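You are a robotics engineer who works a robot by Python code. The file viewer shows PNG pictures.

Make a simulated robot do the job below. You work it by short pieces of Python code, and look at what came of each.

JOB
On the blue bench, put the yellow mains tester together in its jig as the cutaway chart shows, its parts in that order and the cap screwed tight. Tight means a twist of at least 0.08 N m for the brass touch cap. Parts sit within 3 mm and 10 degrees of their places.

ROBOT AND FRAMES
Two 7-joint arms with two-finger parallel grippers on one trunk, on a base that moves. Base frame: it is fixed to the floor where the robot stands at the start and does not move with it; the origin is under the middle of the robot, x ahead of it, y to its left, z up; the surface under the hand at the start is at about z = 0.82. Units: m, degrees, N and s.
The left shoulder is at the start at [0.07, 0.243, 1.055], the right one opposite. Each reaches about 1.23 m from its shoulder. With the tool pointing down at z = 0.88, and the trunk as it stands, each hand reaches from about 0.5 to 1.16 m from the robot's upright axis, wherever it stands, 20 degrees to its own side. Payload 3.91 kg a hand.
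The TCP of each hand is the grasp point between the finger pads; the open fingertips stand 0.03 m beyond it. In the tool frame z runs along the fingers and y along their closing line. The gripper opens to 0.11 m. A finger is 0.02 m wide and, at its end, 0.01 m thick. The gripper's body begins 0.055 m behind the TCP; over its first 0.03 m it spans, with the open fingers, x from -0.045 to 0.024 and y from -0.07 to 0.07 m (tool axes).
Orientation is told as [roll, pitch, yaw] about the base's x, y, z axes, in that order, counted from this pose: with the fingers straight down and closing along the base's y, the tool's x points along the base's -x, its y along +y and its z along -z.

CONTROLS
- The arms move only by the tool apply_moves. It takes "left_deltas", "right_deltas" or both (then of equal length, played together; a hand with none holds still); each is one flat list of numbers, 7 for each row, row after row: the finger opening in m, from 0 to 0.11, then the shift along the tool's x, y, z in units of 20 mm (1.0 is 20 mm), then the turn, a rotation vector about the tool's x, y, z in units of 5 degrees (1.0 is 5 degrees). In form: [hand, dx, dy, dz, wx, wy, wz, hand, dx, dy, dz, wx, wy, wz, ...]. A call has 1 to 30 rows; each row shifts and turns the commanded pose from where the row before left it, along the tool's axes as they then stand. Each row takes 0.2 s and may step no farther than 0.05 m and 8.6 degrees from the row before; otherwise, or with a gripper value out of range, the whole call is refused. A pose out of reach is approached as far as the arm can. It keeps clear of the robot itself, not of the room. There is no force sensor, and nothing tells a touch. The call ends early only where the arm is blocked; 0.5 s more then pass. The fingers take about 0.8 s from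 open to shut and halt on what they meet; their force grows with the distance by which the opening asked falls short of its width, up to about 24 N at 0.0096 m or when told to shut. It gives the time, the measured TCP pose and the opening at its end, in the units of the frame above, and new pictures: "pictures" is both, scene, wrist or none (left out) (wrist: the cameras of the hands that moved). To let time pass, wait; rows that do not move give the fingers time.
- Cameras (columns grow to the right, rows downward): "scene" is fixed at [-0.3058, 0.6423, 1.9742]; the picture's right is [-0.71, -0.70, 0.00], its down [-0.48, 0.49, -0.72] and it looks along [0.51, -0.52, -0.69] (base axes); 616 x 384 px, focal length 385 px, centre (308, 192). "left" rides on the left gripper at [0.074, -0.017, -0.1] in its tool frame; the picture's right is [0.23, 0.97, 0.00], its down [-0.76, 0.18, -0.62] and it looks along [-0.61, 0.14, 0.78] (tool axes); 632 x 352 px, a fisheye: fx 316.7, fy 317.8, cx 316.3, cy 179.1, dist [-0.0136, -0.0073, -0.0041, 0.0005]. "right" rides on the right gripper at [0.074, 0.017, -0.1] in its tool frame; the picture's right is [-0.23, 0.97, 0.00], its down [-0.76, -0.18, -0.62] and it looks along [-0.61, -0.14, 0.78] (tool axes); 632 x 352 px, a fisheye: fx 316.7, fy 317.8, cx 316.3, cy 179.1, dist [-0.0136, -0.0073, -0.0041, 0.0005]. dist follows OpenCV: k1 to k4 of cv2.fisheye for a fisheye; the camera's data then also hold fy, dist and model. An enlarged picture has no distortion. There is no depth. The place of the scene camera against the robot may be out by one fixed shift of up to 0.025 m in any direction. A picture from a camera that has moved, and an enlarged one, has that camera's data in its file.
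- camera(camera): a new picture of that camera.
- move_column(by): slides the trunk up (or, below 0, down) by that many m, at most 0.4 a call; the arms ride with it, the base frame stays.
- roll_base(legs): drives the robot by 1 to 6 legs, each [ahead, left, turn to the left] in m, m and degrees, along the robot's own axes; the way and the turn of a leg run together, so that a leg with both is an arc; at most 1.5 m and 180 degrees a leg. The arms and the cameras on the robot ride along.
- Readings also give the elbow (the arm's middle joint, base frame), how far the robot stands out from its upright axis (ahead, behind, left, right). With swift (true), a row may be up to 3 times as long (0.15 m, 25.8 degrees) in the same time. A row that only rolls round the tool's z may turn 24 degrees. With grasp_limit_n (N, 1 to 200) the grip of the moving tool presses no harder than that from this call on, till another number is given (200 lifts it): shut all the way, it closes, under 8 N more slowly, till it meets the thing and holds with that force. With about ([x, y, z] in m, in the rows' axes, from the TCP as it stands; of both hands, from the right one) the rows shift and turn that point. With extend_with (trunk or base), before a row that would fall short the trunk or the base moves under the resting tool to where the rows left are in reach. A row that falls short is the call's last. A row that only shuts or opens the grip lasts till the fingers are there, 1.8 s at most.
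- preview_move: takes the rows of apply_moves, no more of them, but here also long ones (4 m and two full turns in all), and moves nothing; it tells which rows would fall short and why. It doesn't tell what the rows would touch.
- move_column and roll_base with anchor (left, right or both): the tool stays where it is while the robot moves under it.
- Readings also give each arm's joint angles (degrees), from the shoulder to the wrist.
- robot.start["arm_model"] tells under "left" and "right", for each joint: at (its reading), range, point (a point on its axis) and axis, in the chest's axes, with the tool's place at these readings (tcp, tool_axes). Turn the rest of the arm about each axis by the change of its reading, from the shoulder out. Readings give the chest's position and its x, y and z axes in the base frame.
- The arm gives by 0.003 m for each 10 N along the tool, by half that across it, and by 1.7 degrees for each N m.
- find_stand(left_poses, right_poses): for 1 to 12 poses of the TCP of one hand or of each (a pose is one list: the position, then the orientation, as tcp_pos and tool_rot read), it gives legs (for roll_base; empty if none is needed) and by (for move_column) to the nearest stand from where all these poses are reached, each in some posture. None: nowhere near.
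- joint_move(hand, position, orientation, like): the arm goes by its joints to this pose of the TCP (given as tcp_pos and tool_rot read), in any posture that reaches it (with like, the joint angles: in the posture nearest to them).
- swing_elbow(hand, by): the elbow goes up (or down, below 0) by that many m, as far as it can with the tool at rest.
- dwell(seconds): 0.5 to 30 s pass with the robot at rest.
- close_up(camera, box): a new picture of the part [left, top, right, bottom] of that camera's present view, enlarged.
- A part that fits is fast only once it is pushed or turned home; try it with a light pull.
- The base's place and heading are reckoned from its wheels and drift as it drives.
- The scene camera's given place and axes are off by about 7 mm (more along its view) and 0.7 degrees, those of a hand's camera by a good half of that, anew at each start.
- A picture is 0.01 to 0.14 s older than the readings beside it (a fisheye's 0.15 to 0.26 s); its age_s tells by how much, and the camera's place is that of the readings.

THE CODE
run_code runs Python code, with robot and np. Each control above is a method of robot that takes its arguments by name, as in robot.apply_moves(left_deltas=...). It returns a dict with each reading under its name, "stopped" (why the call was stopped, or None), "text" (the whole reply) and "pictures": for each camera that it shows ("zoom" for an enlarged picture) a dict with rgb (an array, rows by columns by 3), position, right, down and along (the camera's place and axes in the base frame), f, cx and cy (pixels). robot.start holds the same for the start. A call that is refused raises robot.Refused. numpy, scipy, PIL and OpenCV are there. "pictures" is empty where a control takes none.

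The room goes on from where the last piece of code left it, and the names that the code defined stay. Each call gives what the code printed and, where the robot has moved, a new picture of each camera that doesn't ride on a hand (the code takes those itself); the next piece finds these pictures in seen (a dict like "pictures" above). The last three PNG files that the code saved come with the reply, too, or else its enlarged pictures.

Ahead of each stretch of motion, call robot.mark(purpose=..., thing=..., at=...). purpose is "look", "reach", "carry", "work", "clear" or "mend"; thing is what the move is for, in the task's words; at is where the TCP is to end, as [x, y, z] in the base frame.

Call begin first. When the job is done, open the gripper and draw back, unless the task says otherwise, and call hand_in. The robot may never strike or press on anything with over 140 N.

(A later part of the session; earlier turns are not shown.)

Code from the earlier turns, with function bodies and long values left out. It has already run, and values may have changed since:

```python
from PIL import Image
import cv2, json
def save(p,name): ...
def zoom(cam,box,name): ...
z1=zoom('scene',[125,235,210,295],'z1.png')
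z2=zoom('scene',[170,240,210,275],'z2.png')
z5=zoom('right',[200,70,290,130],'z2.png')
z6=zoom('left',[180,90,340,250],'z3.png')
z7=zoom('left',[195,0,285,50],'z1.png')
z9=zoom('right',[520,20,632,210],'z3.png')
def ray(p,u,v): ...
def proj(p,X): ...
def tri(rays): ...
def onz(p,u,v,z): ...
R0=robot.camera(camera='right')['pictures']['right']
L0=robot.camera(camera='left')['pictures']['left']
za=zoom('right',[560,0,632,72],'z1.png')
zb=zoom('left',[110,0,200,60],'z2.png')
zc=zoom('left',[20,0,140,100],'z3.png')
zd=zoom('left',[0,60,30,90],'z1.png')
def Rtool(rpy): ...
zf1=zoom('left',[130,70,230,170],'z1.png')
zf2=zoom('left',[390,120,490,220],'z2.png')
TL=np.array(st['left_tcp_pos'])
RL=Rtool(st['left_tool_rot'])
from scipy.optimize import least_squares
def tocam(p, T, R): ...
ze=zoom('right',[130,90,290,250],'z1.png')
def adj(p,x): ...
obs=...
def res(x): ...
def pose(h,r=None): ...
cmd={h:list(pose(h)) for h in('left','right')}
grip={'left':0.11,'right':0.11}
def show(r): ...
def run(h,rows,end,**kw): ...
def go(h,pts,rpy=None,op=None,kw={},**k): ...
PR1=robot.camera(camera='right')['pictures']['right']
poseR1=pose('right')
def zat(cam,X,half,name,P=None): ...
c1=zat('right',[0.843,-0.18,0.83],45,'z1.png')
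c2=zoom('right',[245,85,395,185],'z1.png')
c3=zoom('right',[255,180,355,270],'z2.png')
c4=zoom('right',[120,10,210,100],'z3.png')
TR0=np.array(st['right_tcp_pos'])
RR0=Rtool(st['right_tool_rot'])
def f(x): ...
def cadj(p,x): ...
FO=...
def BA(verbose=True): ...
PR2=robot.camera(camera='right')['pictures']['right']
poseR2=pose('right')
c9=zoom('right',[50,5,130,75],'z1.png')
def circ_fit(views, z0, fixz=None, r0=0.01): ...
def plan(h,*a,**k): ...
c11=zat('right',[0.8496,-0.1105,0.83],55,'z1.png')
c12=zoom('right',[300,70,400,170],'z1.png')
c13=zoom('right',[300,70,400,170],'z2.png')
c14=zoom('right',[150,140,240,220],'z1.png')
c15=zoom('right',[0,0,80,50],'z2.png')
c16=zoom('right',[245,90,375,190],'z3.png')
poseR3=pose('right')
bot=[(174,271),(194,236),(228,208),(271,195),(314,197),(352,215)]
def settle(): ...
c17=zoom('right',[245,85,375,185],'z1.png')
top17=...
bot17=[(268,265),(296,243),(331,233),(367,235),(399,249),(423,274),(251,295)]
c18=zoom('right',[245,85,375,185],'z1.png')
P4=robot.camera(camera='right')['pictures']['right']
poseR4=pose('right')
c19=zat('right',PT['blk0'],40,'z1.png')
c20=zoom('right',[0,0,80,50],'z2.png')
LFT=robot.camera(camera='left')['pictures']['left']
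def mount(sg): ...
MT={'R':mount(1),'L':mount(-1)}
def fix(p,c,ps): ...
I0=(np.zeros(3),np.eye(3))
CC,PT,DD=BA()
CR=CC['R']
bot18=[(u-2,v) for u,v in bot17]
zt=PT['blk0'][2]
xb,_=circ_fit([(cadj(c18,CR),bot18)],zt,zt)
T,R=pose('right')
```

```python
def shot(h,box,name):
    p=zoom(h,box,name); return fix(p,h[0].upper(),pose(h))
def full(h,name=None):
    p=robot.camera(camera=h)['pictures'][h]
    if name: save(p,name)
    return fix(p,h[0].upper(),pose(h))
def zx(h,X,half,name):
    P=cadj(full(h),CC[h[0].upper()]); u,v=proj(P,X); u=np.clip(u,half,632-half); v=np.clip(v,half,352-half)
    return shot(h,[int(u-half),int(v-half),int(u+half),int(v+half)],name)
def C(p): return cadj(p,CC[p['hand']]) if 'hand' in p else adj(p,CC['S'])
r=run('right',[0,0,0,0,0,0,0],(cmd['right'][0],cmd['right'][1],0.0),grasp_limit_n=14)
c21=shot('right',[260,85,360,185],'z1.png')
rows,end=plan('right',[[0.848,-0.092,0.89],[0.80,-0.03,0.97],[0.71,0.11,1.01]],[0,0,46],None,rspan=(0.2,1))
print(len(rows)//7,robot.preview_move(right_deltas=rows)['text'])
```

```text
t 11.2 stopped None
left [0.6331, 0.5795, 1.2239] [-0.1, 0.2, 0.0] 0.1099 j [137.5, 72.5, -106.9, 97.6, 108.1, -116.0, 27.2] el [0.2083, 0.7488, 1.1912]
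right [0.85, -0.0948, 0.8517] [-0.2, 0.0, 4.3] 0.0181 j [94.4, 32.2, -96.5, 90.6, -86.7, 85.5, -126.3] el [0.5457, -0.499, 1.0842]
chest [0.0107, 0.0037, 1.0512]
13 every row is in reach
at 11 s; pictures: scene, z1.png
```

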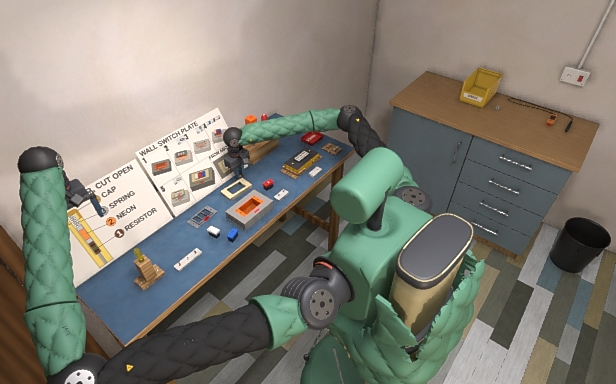

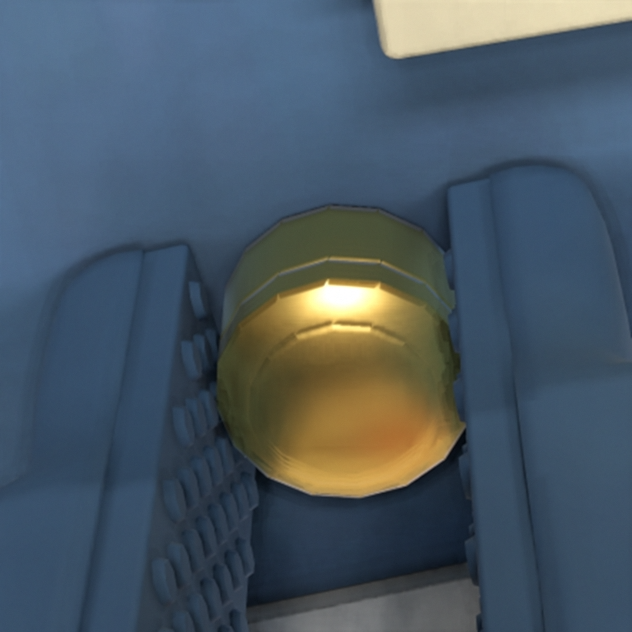

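```python
o,d=ray(C(c18),372,125); Xf=o+d*(PT['fr'][2]-o[2])/d[2]
print('old pose',proj(C(fix(dict(c21),'R',poseR4)),Xf),'new',proj(C(c21),Xf),'seen (390,58)')
robot.mark(purpose='carry',thing='brass touch cap',at=[0.71,0.11,1.01])
r=run('right',rows+[0,0,0,0,0,0,0]*2,end)
PW=full('right','r.png')
w1=zx('right',[0.648,0.473,0.97],25,'z1.png')
w2=shot('right',[260,85,360,185],'z2.png')
```

```text
old pose [388.1265  63.9261] new [401.208   64.4494] seen (390,58)
t 14.4 stopped None
left [0.6332, 0.579, 1.224] [0.0, 0.2, 0.0] 0.1099 j [137.4, 72.4, -106.9, 97.8, 108.1, -115.8, 27.4] el [0.2131, 0.7481, 1.1917]
right [0.7066, 0.1097, 1.0109] [-0.1, 0.0, 46.3] 0.0181 j [102.2, 18.7, -88.1, 98.9, -78.1, 93.6, -145.3] el [0.5802, -0.38, 1.1671]
chest [0.0095, 0.0036, 1.0538]
at 14 s; pictures: scene, r.png, z1.png, z2.png
```

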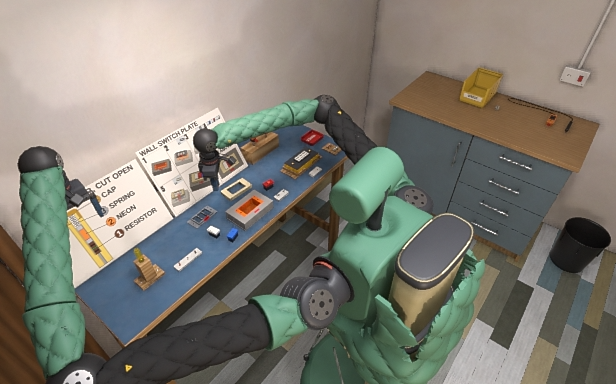

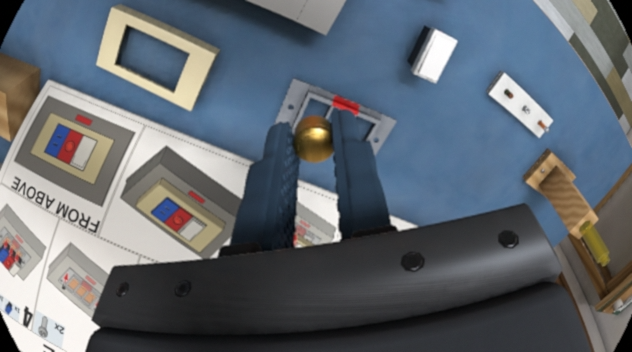

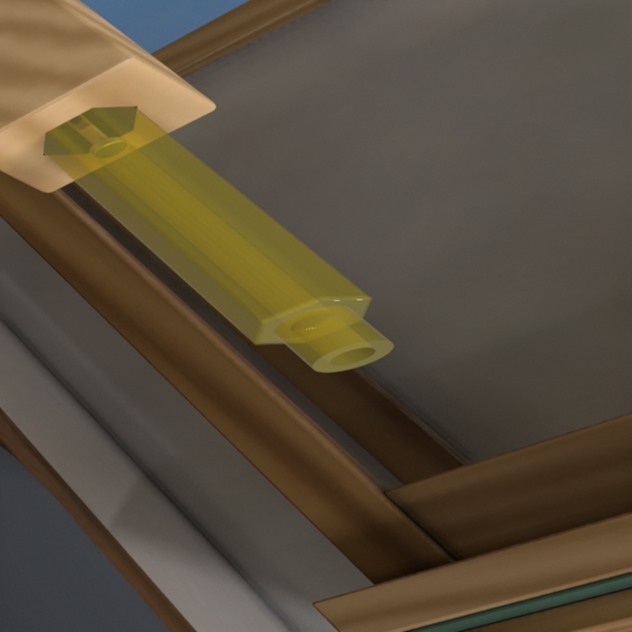

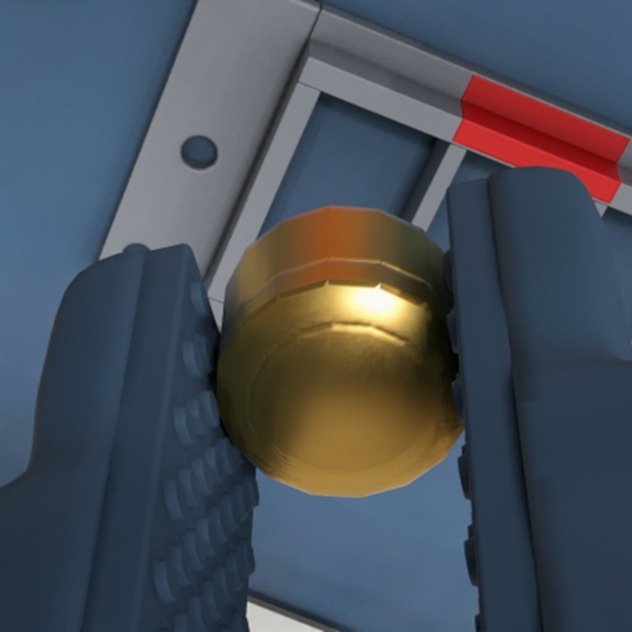

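```python
def upright(p,X,half=0.02,size=640,name=None,grid=None,marks=()):
    q=C(p); X=np.array(X,float); al=X-q['position']; D=np.linalg.norm(al); al/=D
    ri=np.cross(al,[0,0,1.]); ri/=np.linalg.norm(ri); dn=np.cross(al,ri); f=size/2/half*D
    V={'position':q['position'],'right':ri,'down':dn,'along':al,'f':f,'cx':size/2,'cy':size/2}
    Kq=np.array([[q['f'],0,q['cx']],[0,q['f'],q['cy']],[0,0,1]]); Kv=np.array([[f,0,size/2],[0,f,size/2],[0,0,1]])
    H=Kq@np.array([q['right'],q['down'],q['along']])@np.c_[ri,dn,al]@np.linalg.inv(Kv)
    im=cv2.warpPerspective(p['rgb'],H,(size,size),flags=cv2.INTER_CUBIC|cv2.WARP_INVERSE_MAP); V['rgb']=im; V['H']=H
    if name:
        o=im.copy()
        for M in marks:
            u,v=proj(V,M); cv2.drawMarker(o,(int(round(u)),int(round(v))),(255,0,255),cv2.MARKER_CROSS,9,1)
        Image.fromarray(o).save(name)
    return V
def back(V,u,v):
    h=V['H']@[u,v,1]; return h[:2]/h[2]
w3=zx('right',PT['spring'],40,'z1.png')
Z2=[0,0,0,0,0,0,0]
def hold(h,n=2): return [grip[h],0,0,0,0,0,0]*n
def mv(h,pts,rpy=None,op=None,kw={},wait=2,**k):
    rows,end=plan(h,pts,rpy,op,**k); rows+=[end[2],0,0,0,0,0,0]*wait; return run(h,rows,end,**kw)
Xr=PT['res']
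rows,end=plan('left',[[0.624,0.335,0.99],[Xr[0],Xr[1],0.885]],[0,0,0],0.022,opspan=(0,0.6))
print(len(rows)//7,robot.preview_move(left_deltas=rows)['text'])
robot.mark(purpose='reach',thing='resistor',at=[Xr[0],Xr[1],0.861])
r=run('left',rows+[0.022,0,0,0,0,0,0]*2,end)
PL1=full('left','l.png')
l1=zx('left',Xr,50,'z2.png')
```

```text
18 every row is in reach
t 19.3 stopped None
left [0.6201, 0.2982, 0.8852] [-0.1, -0.1, 0.1] 0.0223 j [115.4, 62.0, -116.6, 125.6, 96.6, -79.9, 60.4] el [0.333, 0.705, 1.1634]
right [0.7063, 0.1095, 1.011] [-0.1, 0.0, 46.3] 0.0181 j [102.1, 18.6, -88.2, 99.1, -78.3, 93.5, -145.1] el [0.586, -0.378, 1.1705]
chest [0.0092, 0.0031, 1.0561]
at 19 s; pictures: scene, z1.png, l.png, z2.png
```

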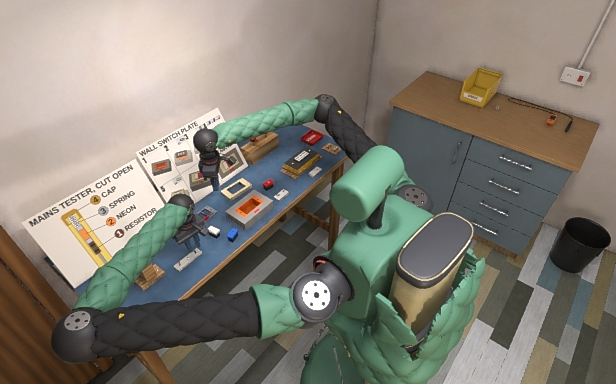

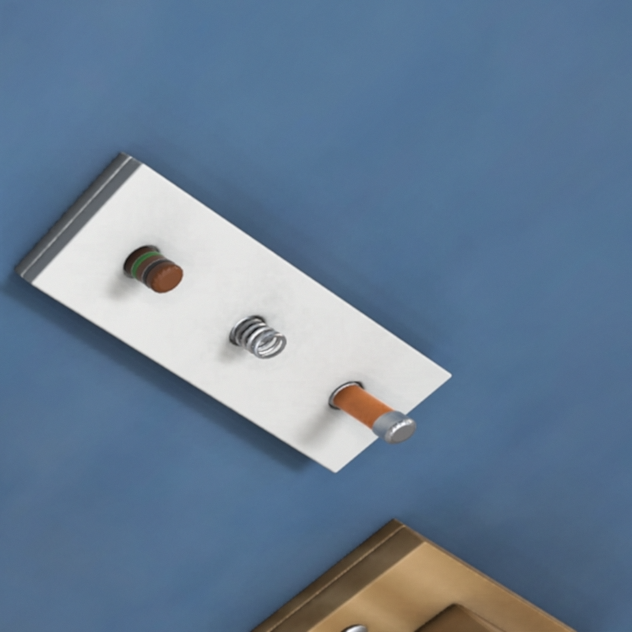

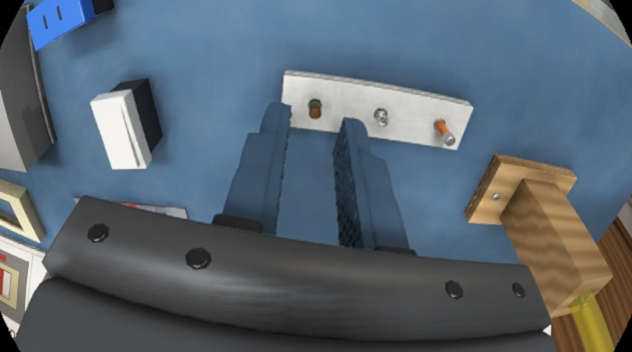

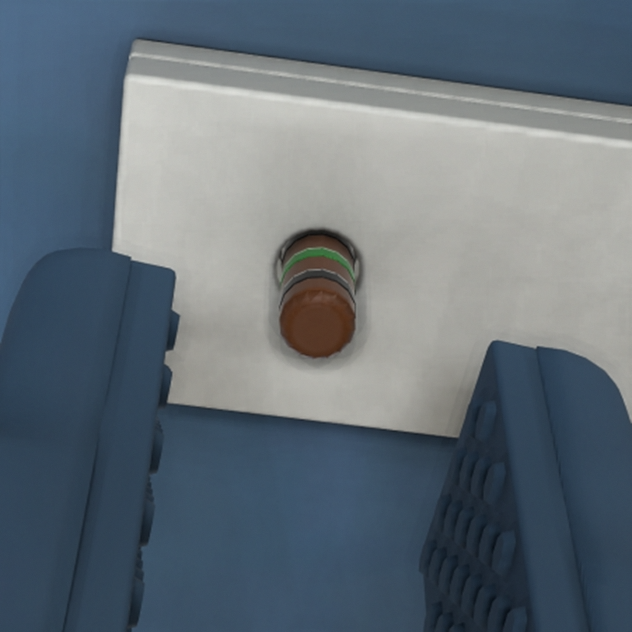

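```python
ch=zoom('scene',[22,165,162,290],'z1.png')
w4=zx('right',[0.62,0.315,0.845],35,'z2.png')
l2=shot('left',[365,80,475,170],'z3.png')
```

```text
at 19 s; pictures: z1.png, z2.png, z3.png
```

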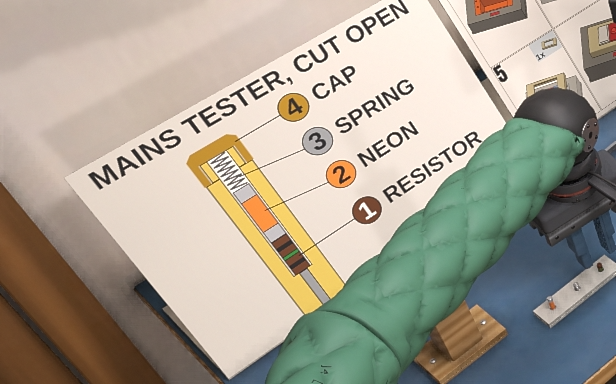

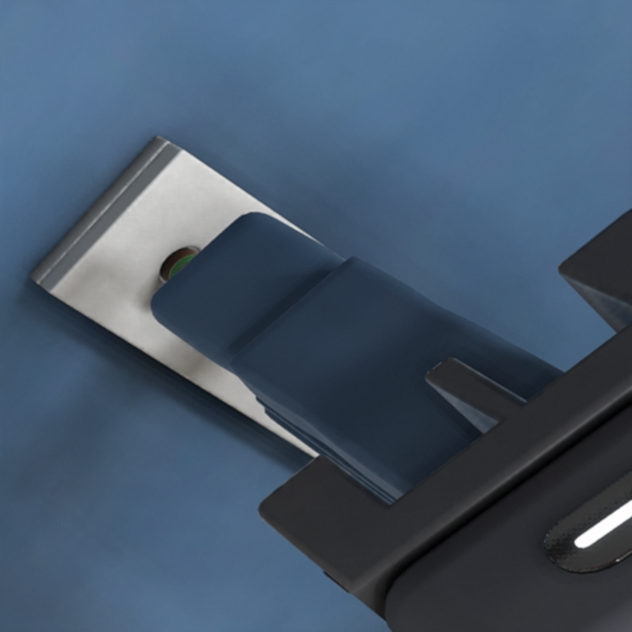

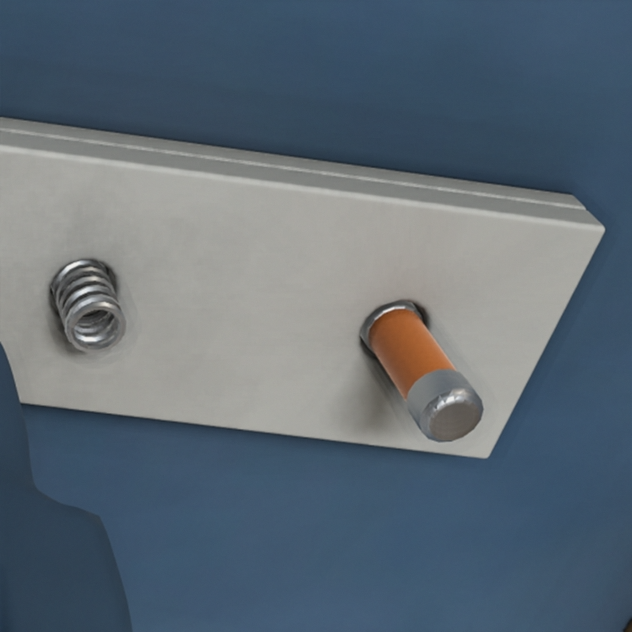

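```python
l3=shot('left',[555,272,632,352],'z1.png')
l4=shot('left',[460,145,580,235],'z2.png')
w5=zx('right',[0.645,0.47,0.90],50,'z3.png')
```

```text
at 19 s; pictures: z1.png, z2.png, z3.png
```

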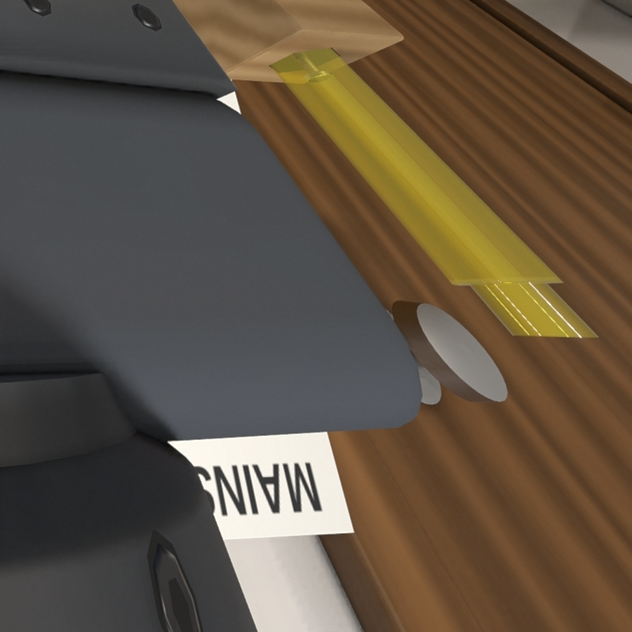

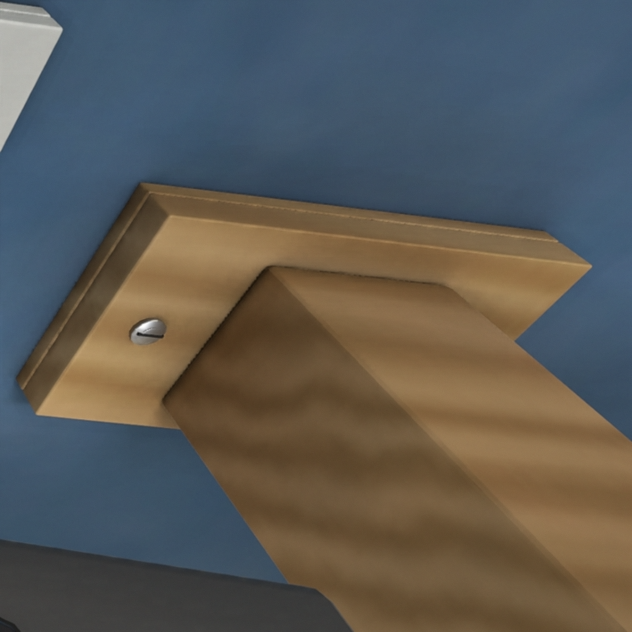

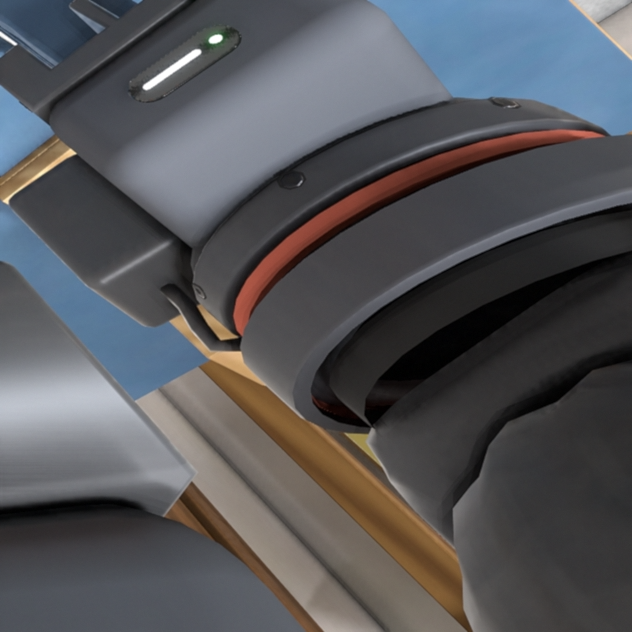

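```python
obs['rk1'].append(('R',w3,31,284)); obs['rk2']+=[('R',w3,336,473),('L',l2,487,458)]; obs['rk3']+=[('R',w3,452,375),('L',l2,605,229)]
obs['rk4']=[('R',w3,141,165),('L',l1,124,73),('S',z2,439,130)]
obs['res']+=[('R',w3,167,278),('L',l1,317,326)]; obs['spring']+=[('R',w3,270,344),('L',l2,98,327)]; obs['neon']+=[('R',w3,402,432),('L',l2,454,419)]
obs['screw2'].append(('L',l4,149,333))
obs['jb1']=[('L',z7,160,61),('L',l4,170,215),('R',za,337,304)]; obs['jb2']=[('L',z7,560,121),('L',l4,592,266),('R',za,485,239)]
obs['jt2']+=[('R',w1,216,106),('L',l3,404,39)]; obs['jt1'].append(('R',w1,131,57)); obs['jt3'].append(('R',w1,48,192))
obs['mouth']=[('R',w1,353,355),('L',z7,184,366),('L',l3,556,336),('S',z1,106,92)]
FO['L']+=[(fix(dict(l1),'L',I0),0.0223,s_,xx,uv) for s_,xx,uv in((-1,0.01,(175,269)),(1,0.01,(493,341)),(1,-0.01,(419,570)))]
import inspect
def BA(verbose=True):
    names=list(obs); keys=[]
    def key(c,p): return (c,)+tuple(np.round(p['position'],4))
    for n in names:
        for c,p,u,v in obs[n]:
            if c!='S' and key(c,p) not in keys: keys.append(key(c,p))
    nk=len(keys); o0=20+6*nk; lab=[]
    def res(x):
        Cc={'S':x[:6],'L':x[6:12],'R':x[12:18]}; D=x[20:o0].reshape(-1,6); P=x[o0:].reshape(-1,3); o=[]; lab.clear(); cache={}
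        for n,X in zip(names,P):
            for c,p,u,v in obs[n]:
                if id(p) not in cache: cache[id(p)]=adj(p,Cc[c]) if c=='S' else cadj(p,Cc[c]+D[keys.index(key(c,p))])
                o+=list((proj(cache[id(p)],X)-[u,v])/2.0); lab.extend([(n,c,u,v)]*2)
        for c in 'LR':
            for p,w,s_,xx,uv in FO[c]: o+=list((proj(cadj(p,Cc[c]),np.array([xx*(1+x[19]),s_*(w/2+x[18]),0.03]))-uv)/3); lab.extend([('F',c,uv)]*2)
        o+=list(x[:3]/0.015)+list(x[3:6]/0.008)+list(x[6:9]/0.003)+list(x[9:12]/0.005)+list(x[12:15]/0.003)+list(x[15:18]/0.005)+[x[18]/0.001,x[19]/0.05]
        o+=list((D/np.array([.0007]*3+[.002]*3)).ravel())
        return np.array(o)
    x0=np.r_[np.zeros(o0),np.concatenate([tri([ray(p,u,v) for c,p,u,v in obs[n]])[0] for n in names])]
    s=least_squares(res,x0,loss='soft_l1',x_scale=0.002,max_nfev=40)
    P=dict(zip(names,s.x[o0:].reshape(-1,3)))
    if verbose:
        print(s.x[:18].reshape(3,6),s.x[18:20],'rms',np.sqrt((s.fun**2).mean()))
        for i in np.argsort(-np.abs(s.fun[:len(lab)]))[:4]: print(lab[i],round(s.fun[i],1))
    return {'S':s.x[:6],'L':s.x[6:12],'R':s.x[12:18]},P,dict(zip(keys,s.x[20:o0].reshape(-1,6)))
CC,PT,DD=BA(); CS=CC['S']; CR=CC['R']; CL=CC['L']
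for n in ('rk1','rk2','rk3','rk4','res','spring','neon','jt1','jt2','jt3','mouth','blk0'): print(n,PT[n])
for k,v in DD.items(): print(np.array(k[1:]),v)
def dia(p,X,px): q=C(p); return px*((X-q['position'])@q['along'])/q['f']
print('res',dia(l1,PT['res'],76),'hole',dia(l1,PT['res']-[0,0,.01],90),'neon',dia(l2,PT['neon'],64),'spring',dia(l2,PT['spring'],58),'bore',dia(z7,PT['mouth'],50),'neck',dia(z7,PT['mouth'],82))
print('res from this view',onz(C(l1),317,326,PT['res'][2]), pose('left')[0], cmd['left'][0])
```

```text
[[ 0.0008  0.0026  0.0177 -0.     -0.0001 -0.0064]
 [ 0.0006  0.0009  0.0067  0.0021  0.0041 -0.0037]
 [ 0.0009 -0.0015  0.0008 -0.0039 -0.0006  0.0052]] [ 0.0008 -0.0261] rms 0.4932247534994878
('F', 'L', (419, 570)) -4.3
('F', 'L', (419, 570)) 1.8
('rk3', 'S', 187, 336) -1.4
('F', 'R', (191, 410)) 1.2
rk1 [0.6377 0.283  0.8271]
rk2 [0.6266 0.3904 0.8271]
rk3 [0.5971 0.3873 0.8272]
rk4 [0.6079 0.2798 0.8266]
res [0.621  0.2992 0.8375]
spring [0.6171 0.3353 0.8355]
neon [0.6137 0.3712 0.846 ]
jt1 [0.6314 0.4531 0.9218]
jt2 [0.6274 0.4917 0.9222]
jt3 [0.6661 0.4955 0.9226]
mouth [0.6486 0.4744 0.9839]
blk0 [ 0.8769 -0.1918  0.8175]
[0.5594 0.5624 1.3241] [ 0.0001 -0.0004  0.      0.0003  0.0004  0.0004]
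[ 0.6546 -0.0043  1.3205] [-0.0003  0.0003 -0.0002 -0.0007  0.0002 -0.0019]
[0.6431 0.0681 1.1109] [-0.0002  0.0002  0.0001  0.0002 -0.0013  0.0019]
[0.546  0.2812 0.9851] [ 0.      0.0001 -0.      0.0001  0.0004  0.0002]
[ 0.7458 -0.1237  1.0806] [ 0.0011 -0.0001  0.0006 -0.0002  0.0024  0.0001]
[ 0.7739 -0.0994  0.9653] [-0.0001  0.0002 -0.0003 -0.0003 -0.0005  0.0002]
[ 0.7754 -0.083   0.95  ] [-0.0002 -0.0007 -0.0003  0.0005 -0.0006  0.0005]
res 0.0063308643424951055 hole 0.007871103434483974 neon 0.0066086822150880084 spring 0.006186573474033438 bore 0.008479230918257929 neck 0.013905938705943002
res from this view [0.621  0.2991 0.8375] [0.6201 0.2982 0.8852] [0.621  0.2992 0.885 ]
at 19 s; pictures: none, as the robot has not moved
```

```python
r=mv('left',[cmd['left'][0]+[0.0009,0.0009,-0.0247]],n=3)
l5=shot('left',[265,85,365,175],'z1.png')
w6=zx('right',[0.62,0.30,0.835],30,'z2.png')
T,R=pose('left')
print(proj(C(l5),PT['res']),proj(C(l5),T+R@[0,0,0.023]))
```

```text
t 20.4 stopped None
left [0.6206, 0.2983, 0.8603] [-0.1, -0.1, 0.1] 0.0223 j [113.2, 62.1, -117.1, 125.5, 94.4, -78.4, 60.6] el [0.336, 0.7041, 1.1533]
right [0.7063, 0.1095, 1.011] [-0.1, 0.0, 46.3] 0.0181 j [102.1, 18.6, -88.2, 99.1, -78.3, 93.5, -145.1] el [0.586, -0.378, 1.1705]
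chest [0.0093, 0.0032, 1.0561]
[317.562  382.2193] [305.6581 374.2242]
at 20 s; pictures: scene, z1.png, z2.png
```

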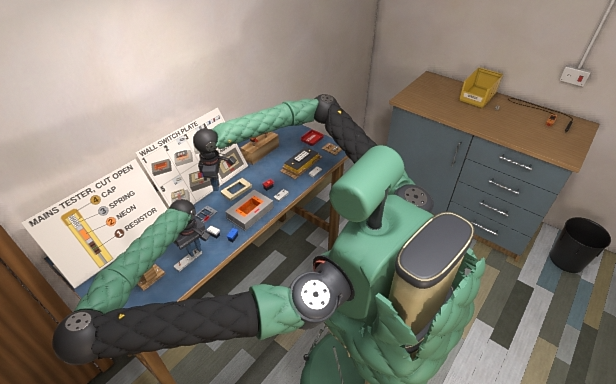

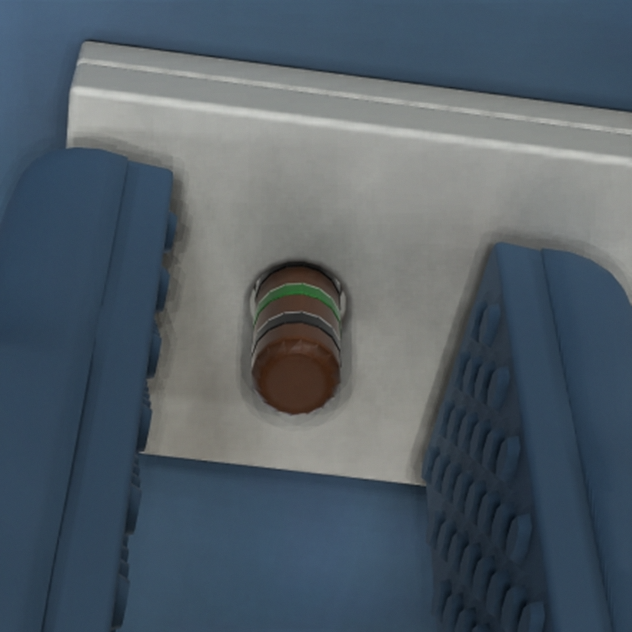

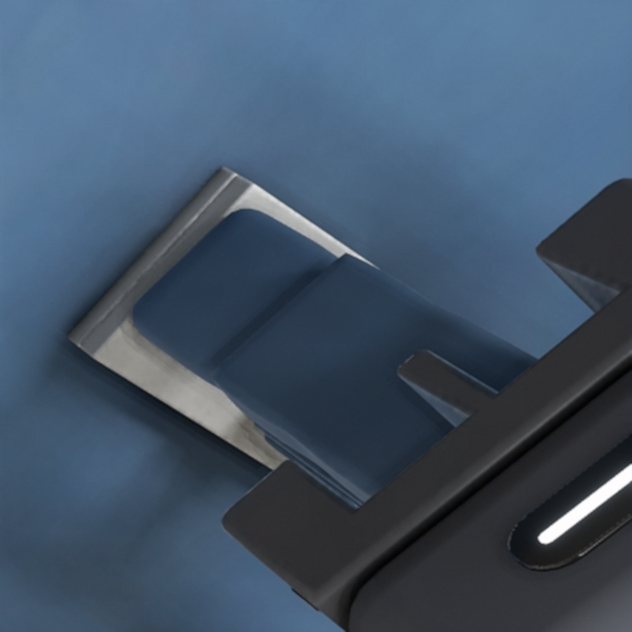

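```python
def close(h,d=(0,0,0),N=8):
    d=np.array(d,float); rows=[]
    if np.linalg.norm(d)>0: rows+=[0.0]+list(cmd[h][1].T@d/0.02)+[0,0,0]
    rows+=[0,0,0,0,0,0,0]
    return run(h,[float(v) for v in rows],(cmd[h][0]+d,cmd[h][1],0.0),grasp_limit_n=N)
r=close('left',[0,-0.0006,0],8)
l6=shot('left',[265,85,365,175],'z1.png')
```

```text
t 22.4 stopped None
left [0.6204, 0.2997, 0.862] [-0.2, 0.0, 0.0] 0.0056 j [113.1, 62.1, -117.0, 125.5, 94.5, -78.4, 60.6] el [0.3367, 0.707, 1.1531]
right [0.7064, 0.1096, 1.0109] [-0.1, 0.0, 46.3] 0.0181 j [102.1, 18.6, -88.2, 99.1, -78.3, 93.5, -145.1] el [0.586, -0.378, 1.1705]
chest [0.0094, 0.0032, 1.0561]
at 22 s; pictures: scene, z1.png
```

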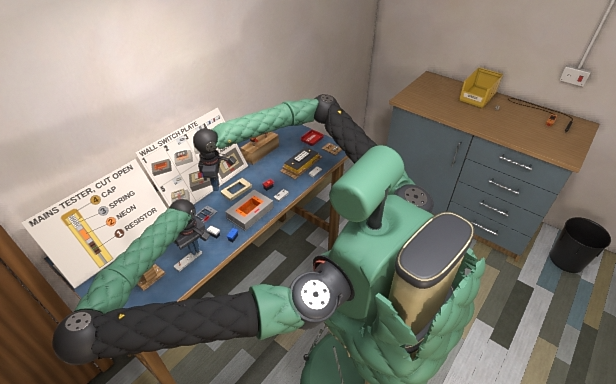

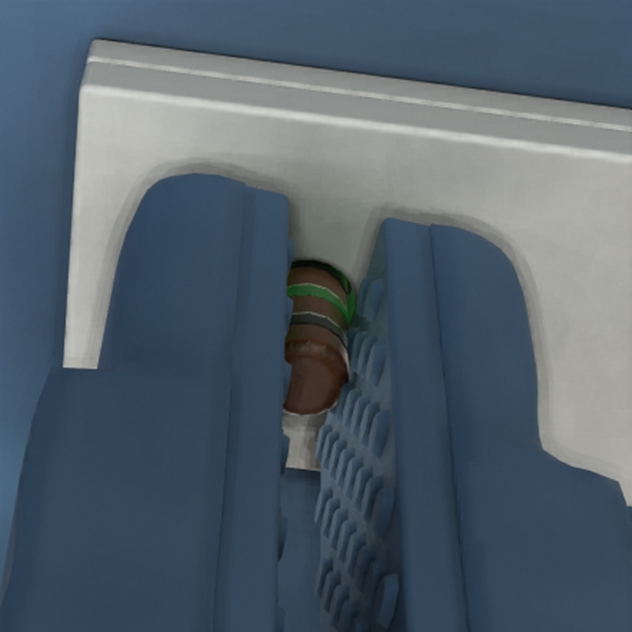

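```python
print(cmd['left'][0]); G_res=cmd['left'][0].copy()
def carry_rows(h,target,op=None):
    P=cmd[h][0]; t=np.array(target)
    r1,e1=plan(h,[P+[0,0,0.014]],n=2)
    mid=[P+[0,0.002,0.05],[P[0]+0.3*(t[0]-P[0]),min(P[1]+0.05,0.385),1.0],[t[0]-0.005,t[1]-0.04,t[2]+0.012],t]
    r2,e2=plan(h,mid,start=[e1[0],e1[1]],step=0.032)
    return r1+r2,e2
rows,end=carry_rows('left',[0.6495,0.4747,1.036])
print(len(rows)//7,robot.preview_move(left_deltas=rows)['text'])
robot.mark(purpose='carry',thing='resistor',at=[0.6486,0.4744,1.018])
r=run('left',rows+hold('left',3),end)
def look(tag=''):
    pl=shot('left',[280,80,350,150],'z1.png')
    pr=zx('right',PT['mouth']+[0,0,0.006],15,'z3.png')
    V=upright(pr,PT['mouth']+[0,0,0.006],0.02,640,'z2.png')
    return pl,pr,V
PL2=full('left','l.png')
l7,w7,V7=look()
```

```text
[0.6219 0.2995 0.8603]
14 every row is in reach
t 25.9 stopped None
left [0.6485, 0.4744, 1.0385] [-0.1, 0.0, 0.0] 0.0056 j [125.9, 73.3, -111.4, 112.9, 103.8, -97.9, 38.7] el [0.2306, 0.7504, 1.154]
right [0.7064, 0.1094, 1.011] [-0.1, 0.0, 46.3] 0.0181 j [102.2, 18.7, -88.1, 99.0, -78.1, 93.6, -145.3] el [0.5819, -0.3795, 1.1687]
chest [0.009, 0.0035, 1.054]
at 26 s; pictures: scene, z1.png, z3.png, z2.png
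```

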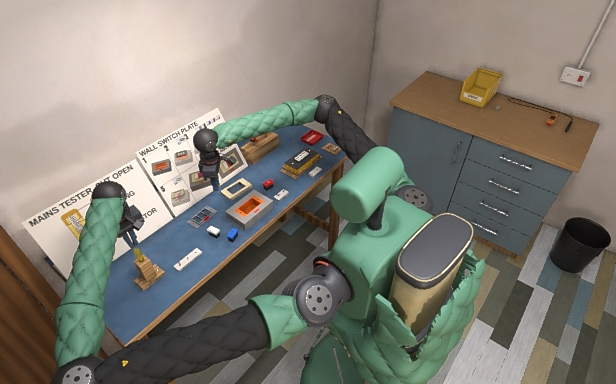

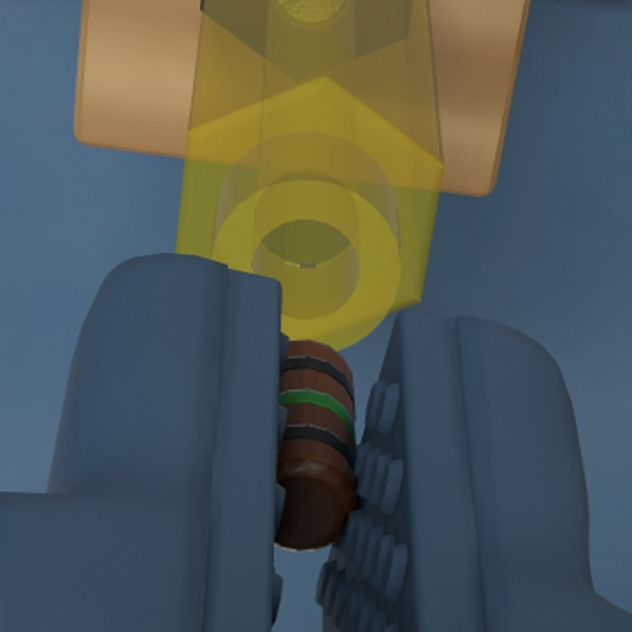

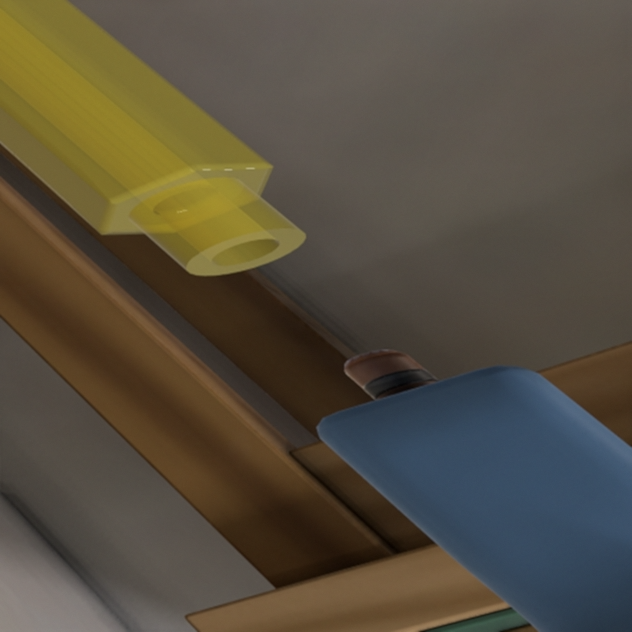

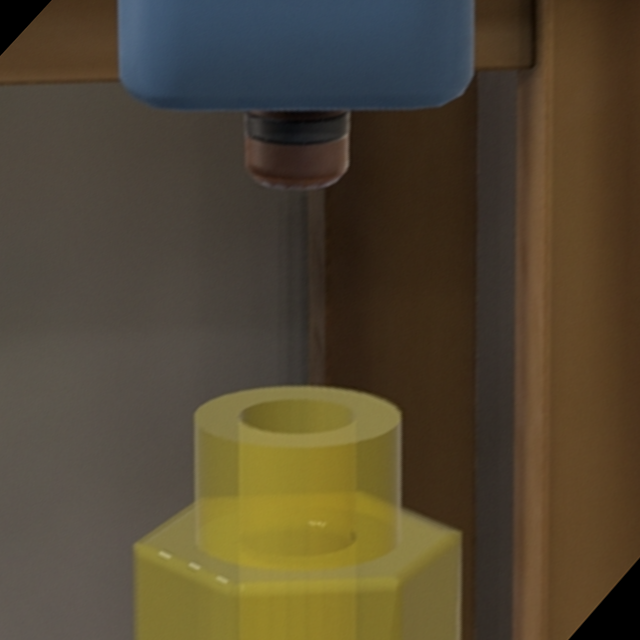

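```python
def overlay(p,circles,name,crop=None,scale=2,cam=None):
    q=cam or C(p); im=p['rgb']
    x0,y0,x1,y1=crop or (0,0,im.shape[1],im.shape[0])
    o=cv2.resize(im[y0:y1,x0:x1],None,fx=scale,fy=scale,interpolation=cv2.INTER_CUBIC)
    for c,rad,col in circles:
        for t in np.linspace(0,2*np.pi,60,endpoint=False):
            u,v=proj(q,np.array(c)+rad*np.array([np.cos(t),np.sin(t),0]))
            cv2.circle(o,(int(round((u-x0+0.5)*scale-0.5)),int(round((v-y0+0.5)*scale-0.5))),1,col,-1)
    Image.fromarray(o).save(name)
qL=C(l7); qR=C(w7)
Xm,e=tri([ray(qL,306,268),ray(V7,298,416)]); print('mouth',Xm,e)
print('px per mm at mouth',qL['f']/((Xm-qL['position'])@qL['along'])/1000)
Xb=Xm+[0,0,0.0157]; print(proj(qL,Xb),proj(qL,Xb+[0,0,0.016]),proj(V7,Xb), qL['f']/((Xb-qL['position'])@qL['along'])/1000)
overlay(l7,[(Xm,0.00365,(255,0,0)),(Xm,0.0065,(255,0,0)),(Xb+[0,0,0.0005],0.0033,(0,255,255)),(Xb+[0,0,0.008],0.0033,(0,255,255)),(Xb+[0,0,0.0155],0.0033,(0,255,255))],'z1.png',(180,160,440,580),2)
```

```text
mouth [0.648  0.4743 0.9841] [np.float64(0.0008607628260413886), np.float64(0.0008607628260415395)]
px per mm at mouth 14.621059738118312
[305.3671 363.886 ] [303.2598 494.895 ] [310.1484 168.0828] 15.829153680923307
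at 26 s; pictures: z1.png
```

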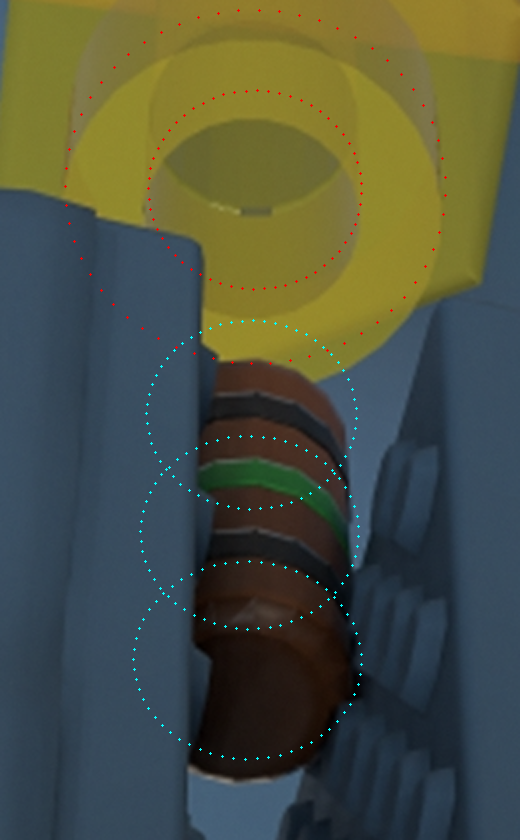

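```python
Xm=np.array([0.6486,0.4744,0.984])
def pinned(q,uv,X):
    q=dict(q); o,d=ray(q,*uv); v=X-o; q['position']=o+(v-d*(v@d)); return q
r=mv('left',[cmd['left'][0]+[0,0.0002,-0.0135]],n=3,wait=3)
l8,w8,V8=look()
```

```text
t 27.2 stopped None
left [0.6482, 0.4724, 1.0234] [-0.1, -0.1, 0.1] 0.0056 j [124.8, 73.7, -111.5, 113.5, 102.9, -96.9, 38.9] el [0.2325, 0.7543, 1.1501]
right [0.7063, 0.1095, 1.011] [-0.1, 0.0, 46.3] 0.0181 j [102.2, 18.7, -88.1, 99.0, -78.1, 93.6, -145.3] el [0.5819, -0.3795, 1.1687]
chest [0.0089, 0.0036, 1.054]
at 27 s; pictures: scene, z1.png, z3.png, z2.png
```

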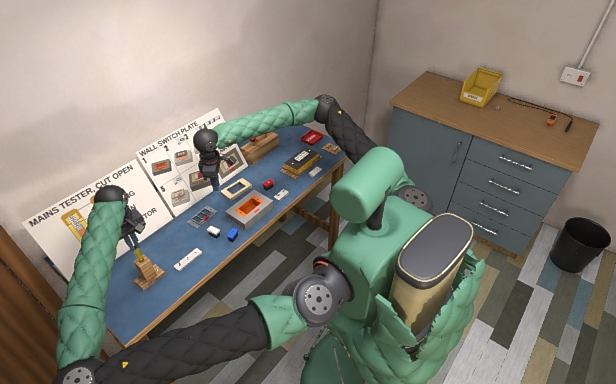

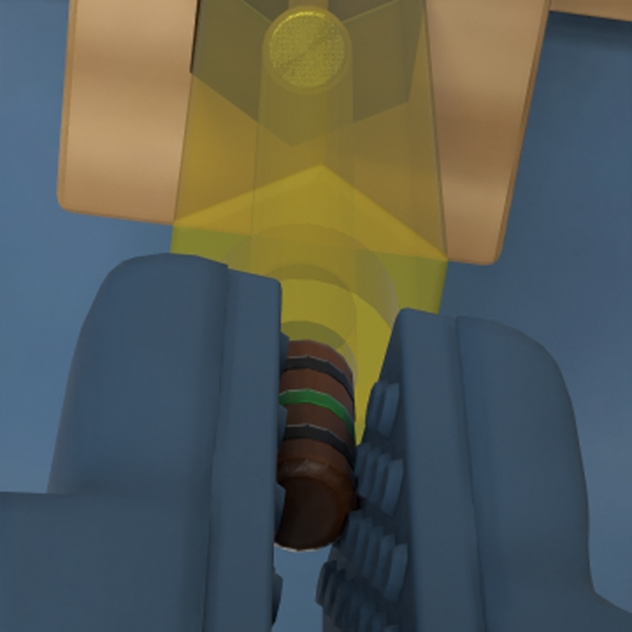

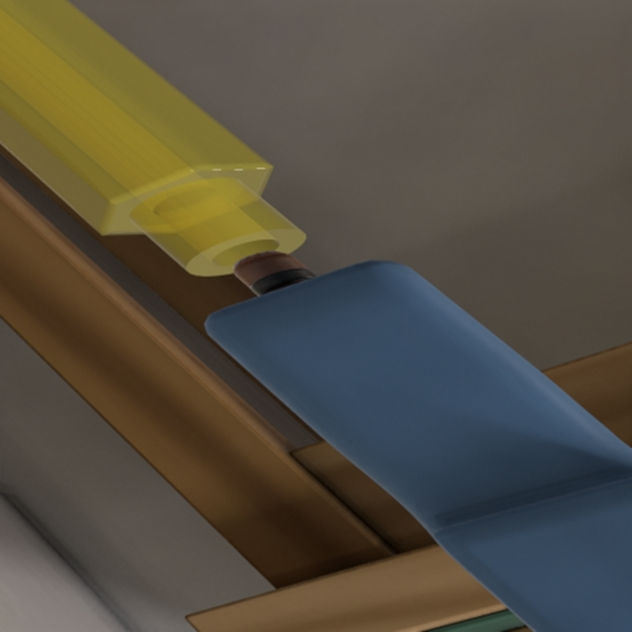

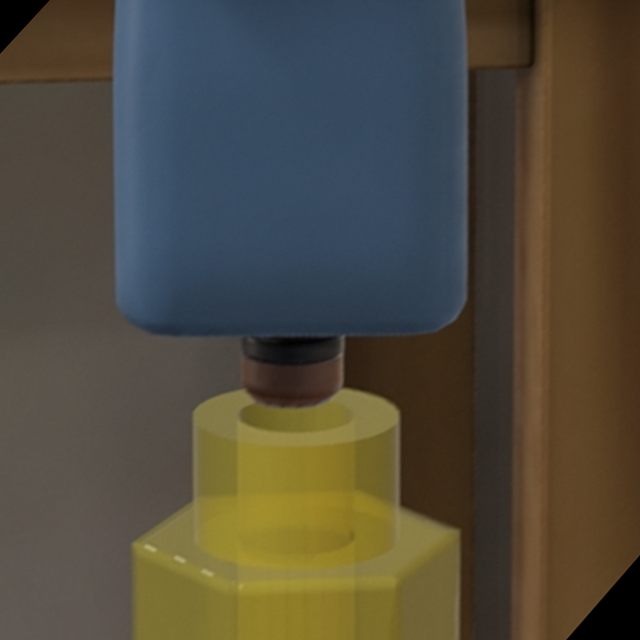

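```python
r=mv('left',[cmd['left'][0]+[0.0002,0,-0.002],cmd['left'][0]+[0.0002,0,-0.0076]],n=3,wait=2)
l9,w9,V9=look()
```

```text
t 28.4 stopped None
left [0.6486, 0.4744, 1.0143] [-0.1, 0.0, 0.1] 0.0056 j [125.3, 73.8, -113.1, 113.8, 102.6, -95.8, 38.8] el [0.2282, 0.7506, 1.1485]
right [0.7064, 0.1096, 1.0109] [-0.1, 0.0, 46.3] 0.0181 j [102.1, 18.7, -88.2, 99.0, -78.2, 93.5, -145.2] el [0.5836, -0.3775, 1.1674]
chest [0.0104, 0.0032, 1.0556]
at 28 s; pictures: scene, z1.png, z3.png, z2.png
```

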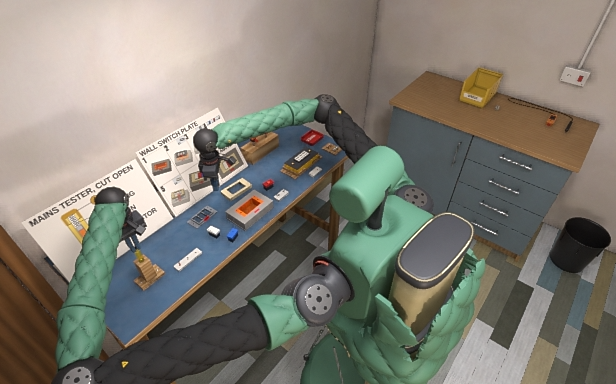

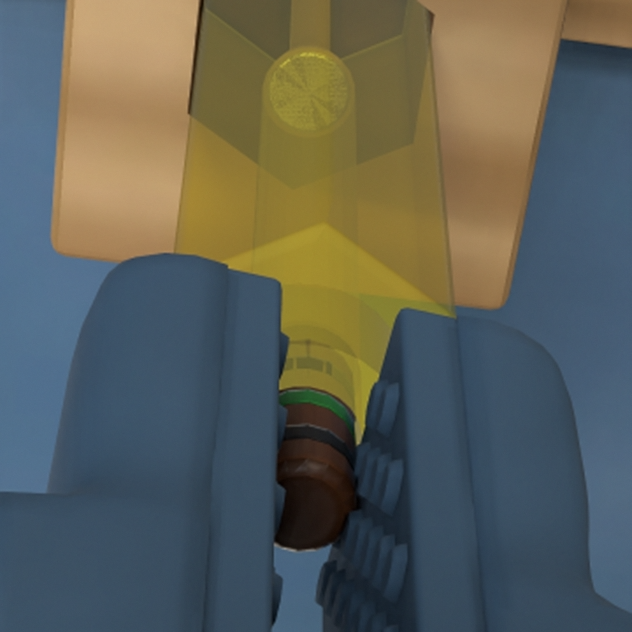

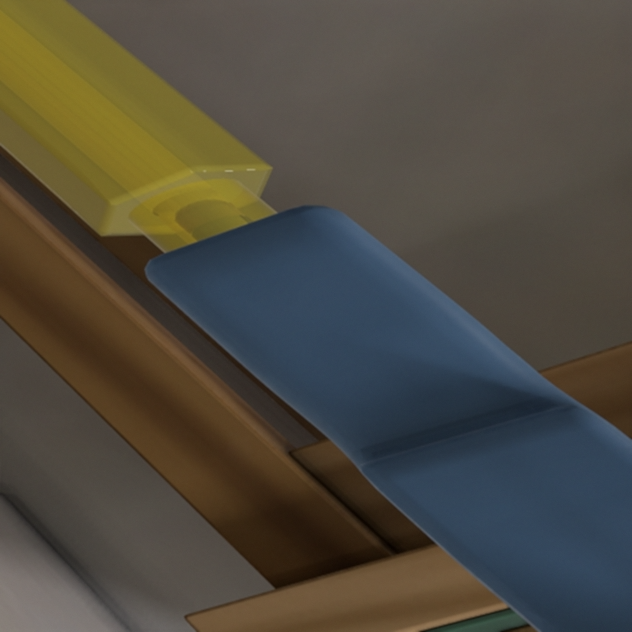

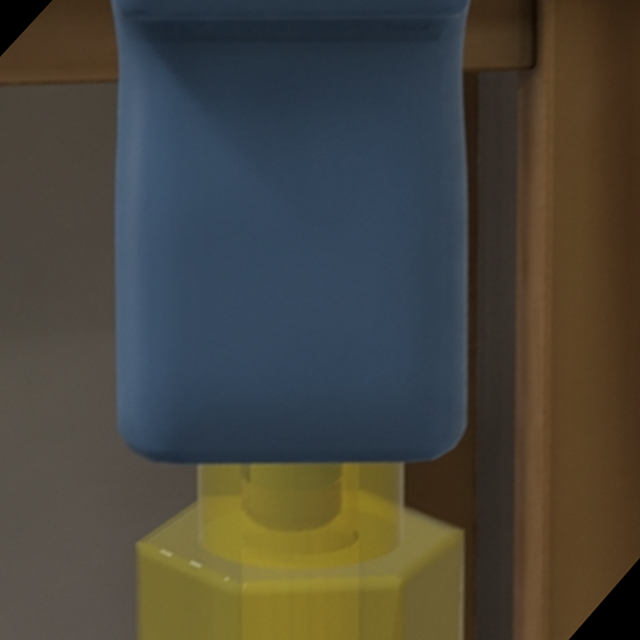

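```python
I_res=cmd['left'][0].copy(); print(I_res)
robot.mark(purpose='clear',thing='resistor',at=list(cmd['left'][0]))
def release(h,op): return run(h,[op,0,0,0,0,0,0]*2,(cmd[h][0],cmd[h][1],op))
r=release('left',0.02)
def body(name):
    pr=zx('right',[0.6486,0.4744,0.955],24,'z3.png'); return upright(pr,[0.6486,0.4744,0.955],0.042,672,name)
l10=shot('left',[265,60,365,160],'z1.png'); Vb=body('z2.png')
```

```text
[0.6497 0.4749 1.0149]
t 29.1 stopped None
left [0.6484, 0.4742, 1.0143] [-0.2, 0.0, 0.1] 0.0203 j [125.2, 73.8, -113.1, 113.8, 102.6, -95.8, 38.8] el [0.2304, 0.752, 1.1499]
right [0.7064, 0.1096, 1.011] [-0.1, 0.0, 46.3] 0.0181 j [102.1, 18.7, -88.2, 99.0, -78.2, 93.5, -145.2] el [0.5836, -0.3775, 1.1674]
chest [0.0104, 0.0032, 1.0557]
at 29 s; pictures: scene, z1.png, z3.png, z2.png
```

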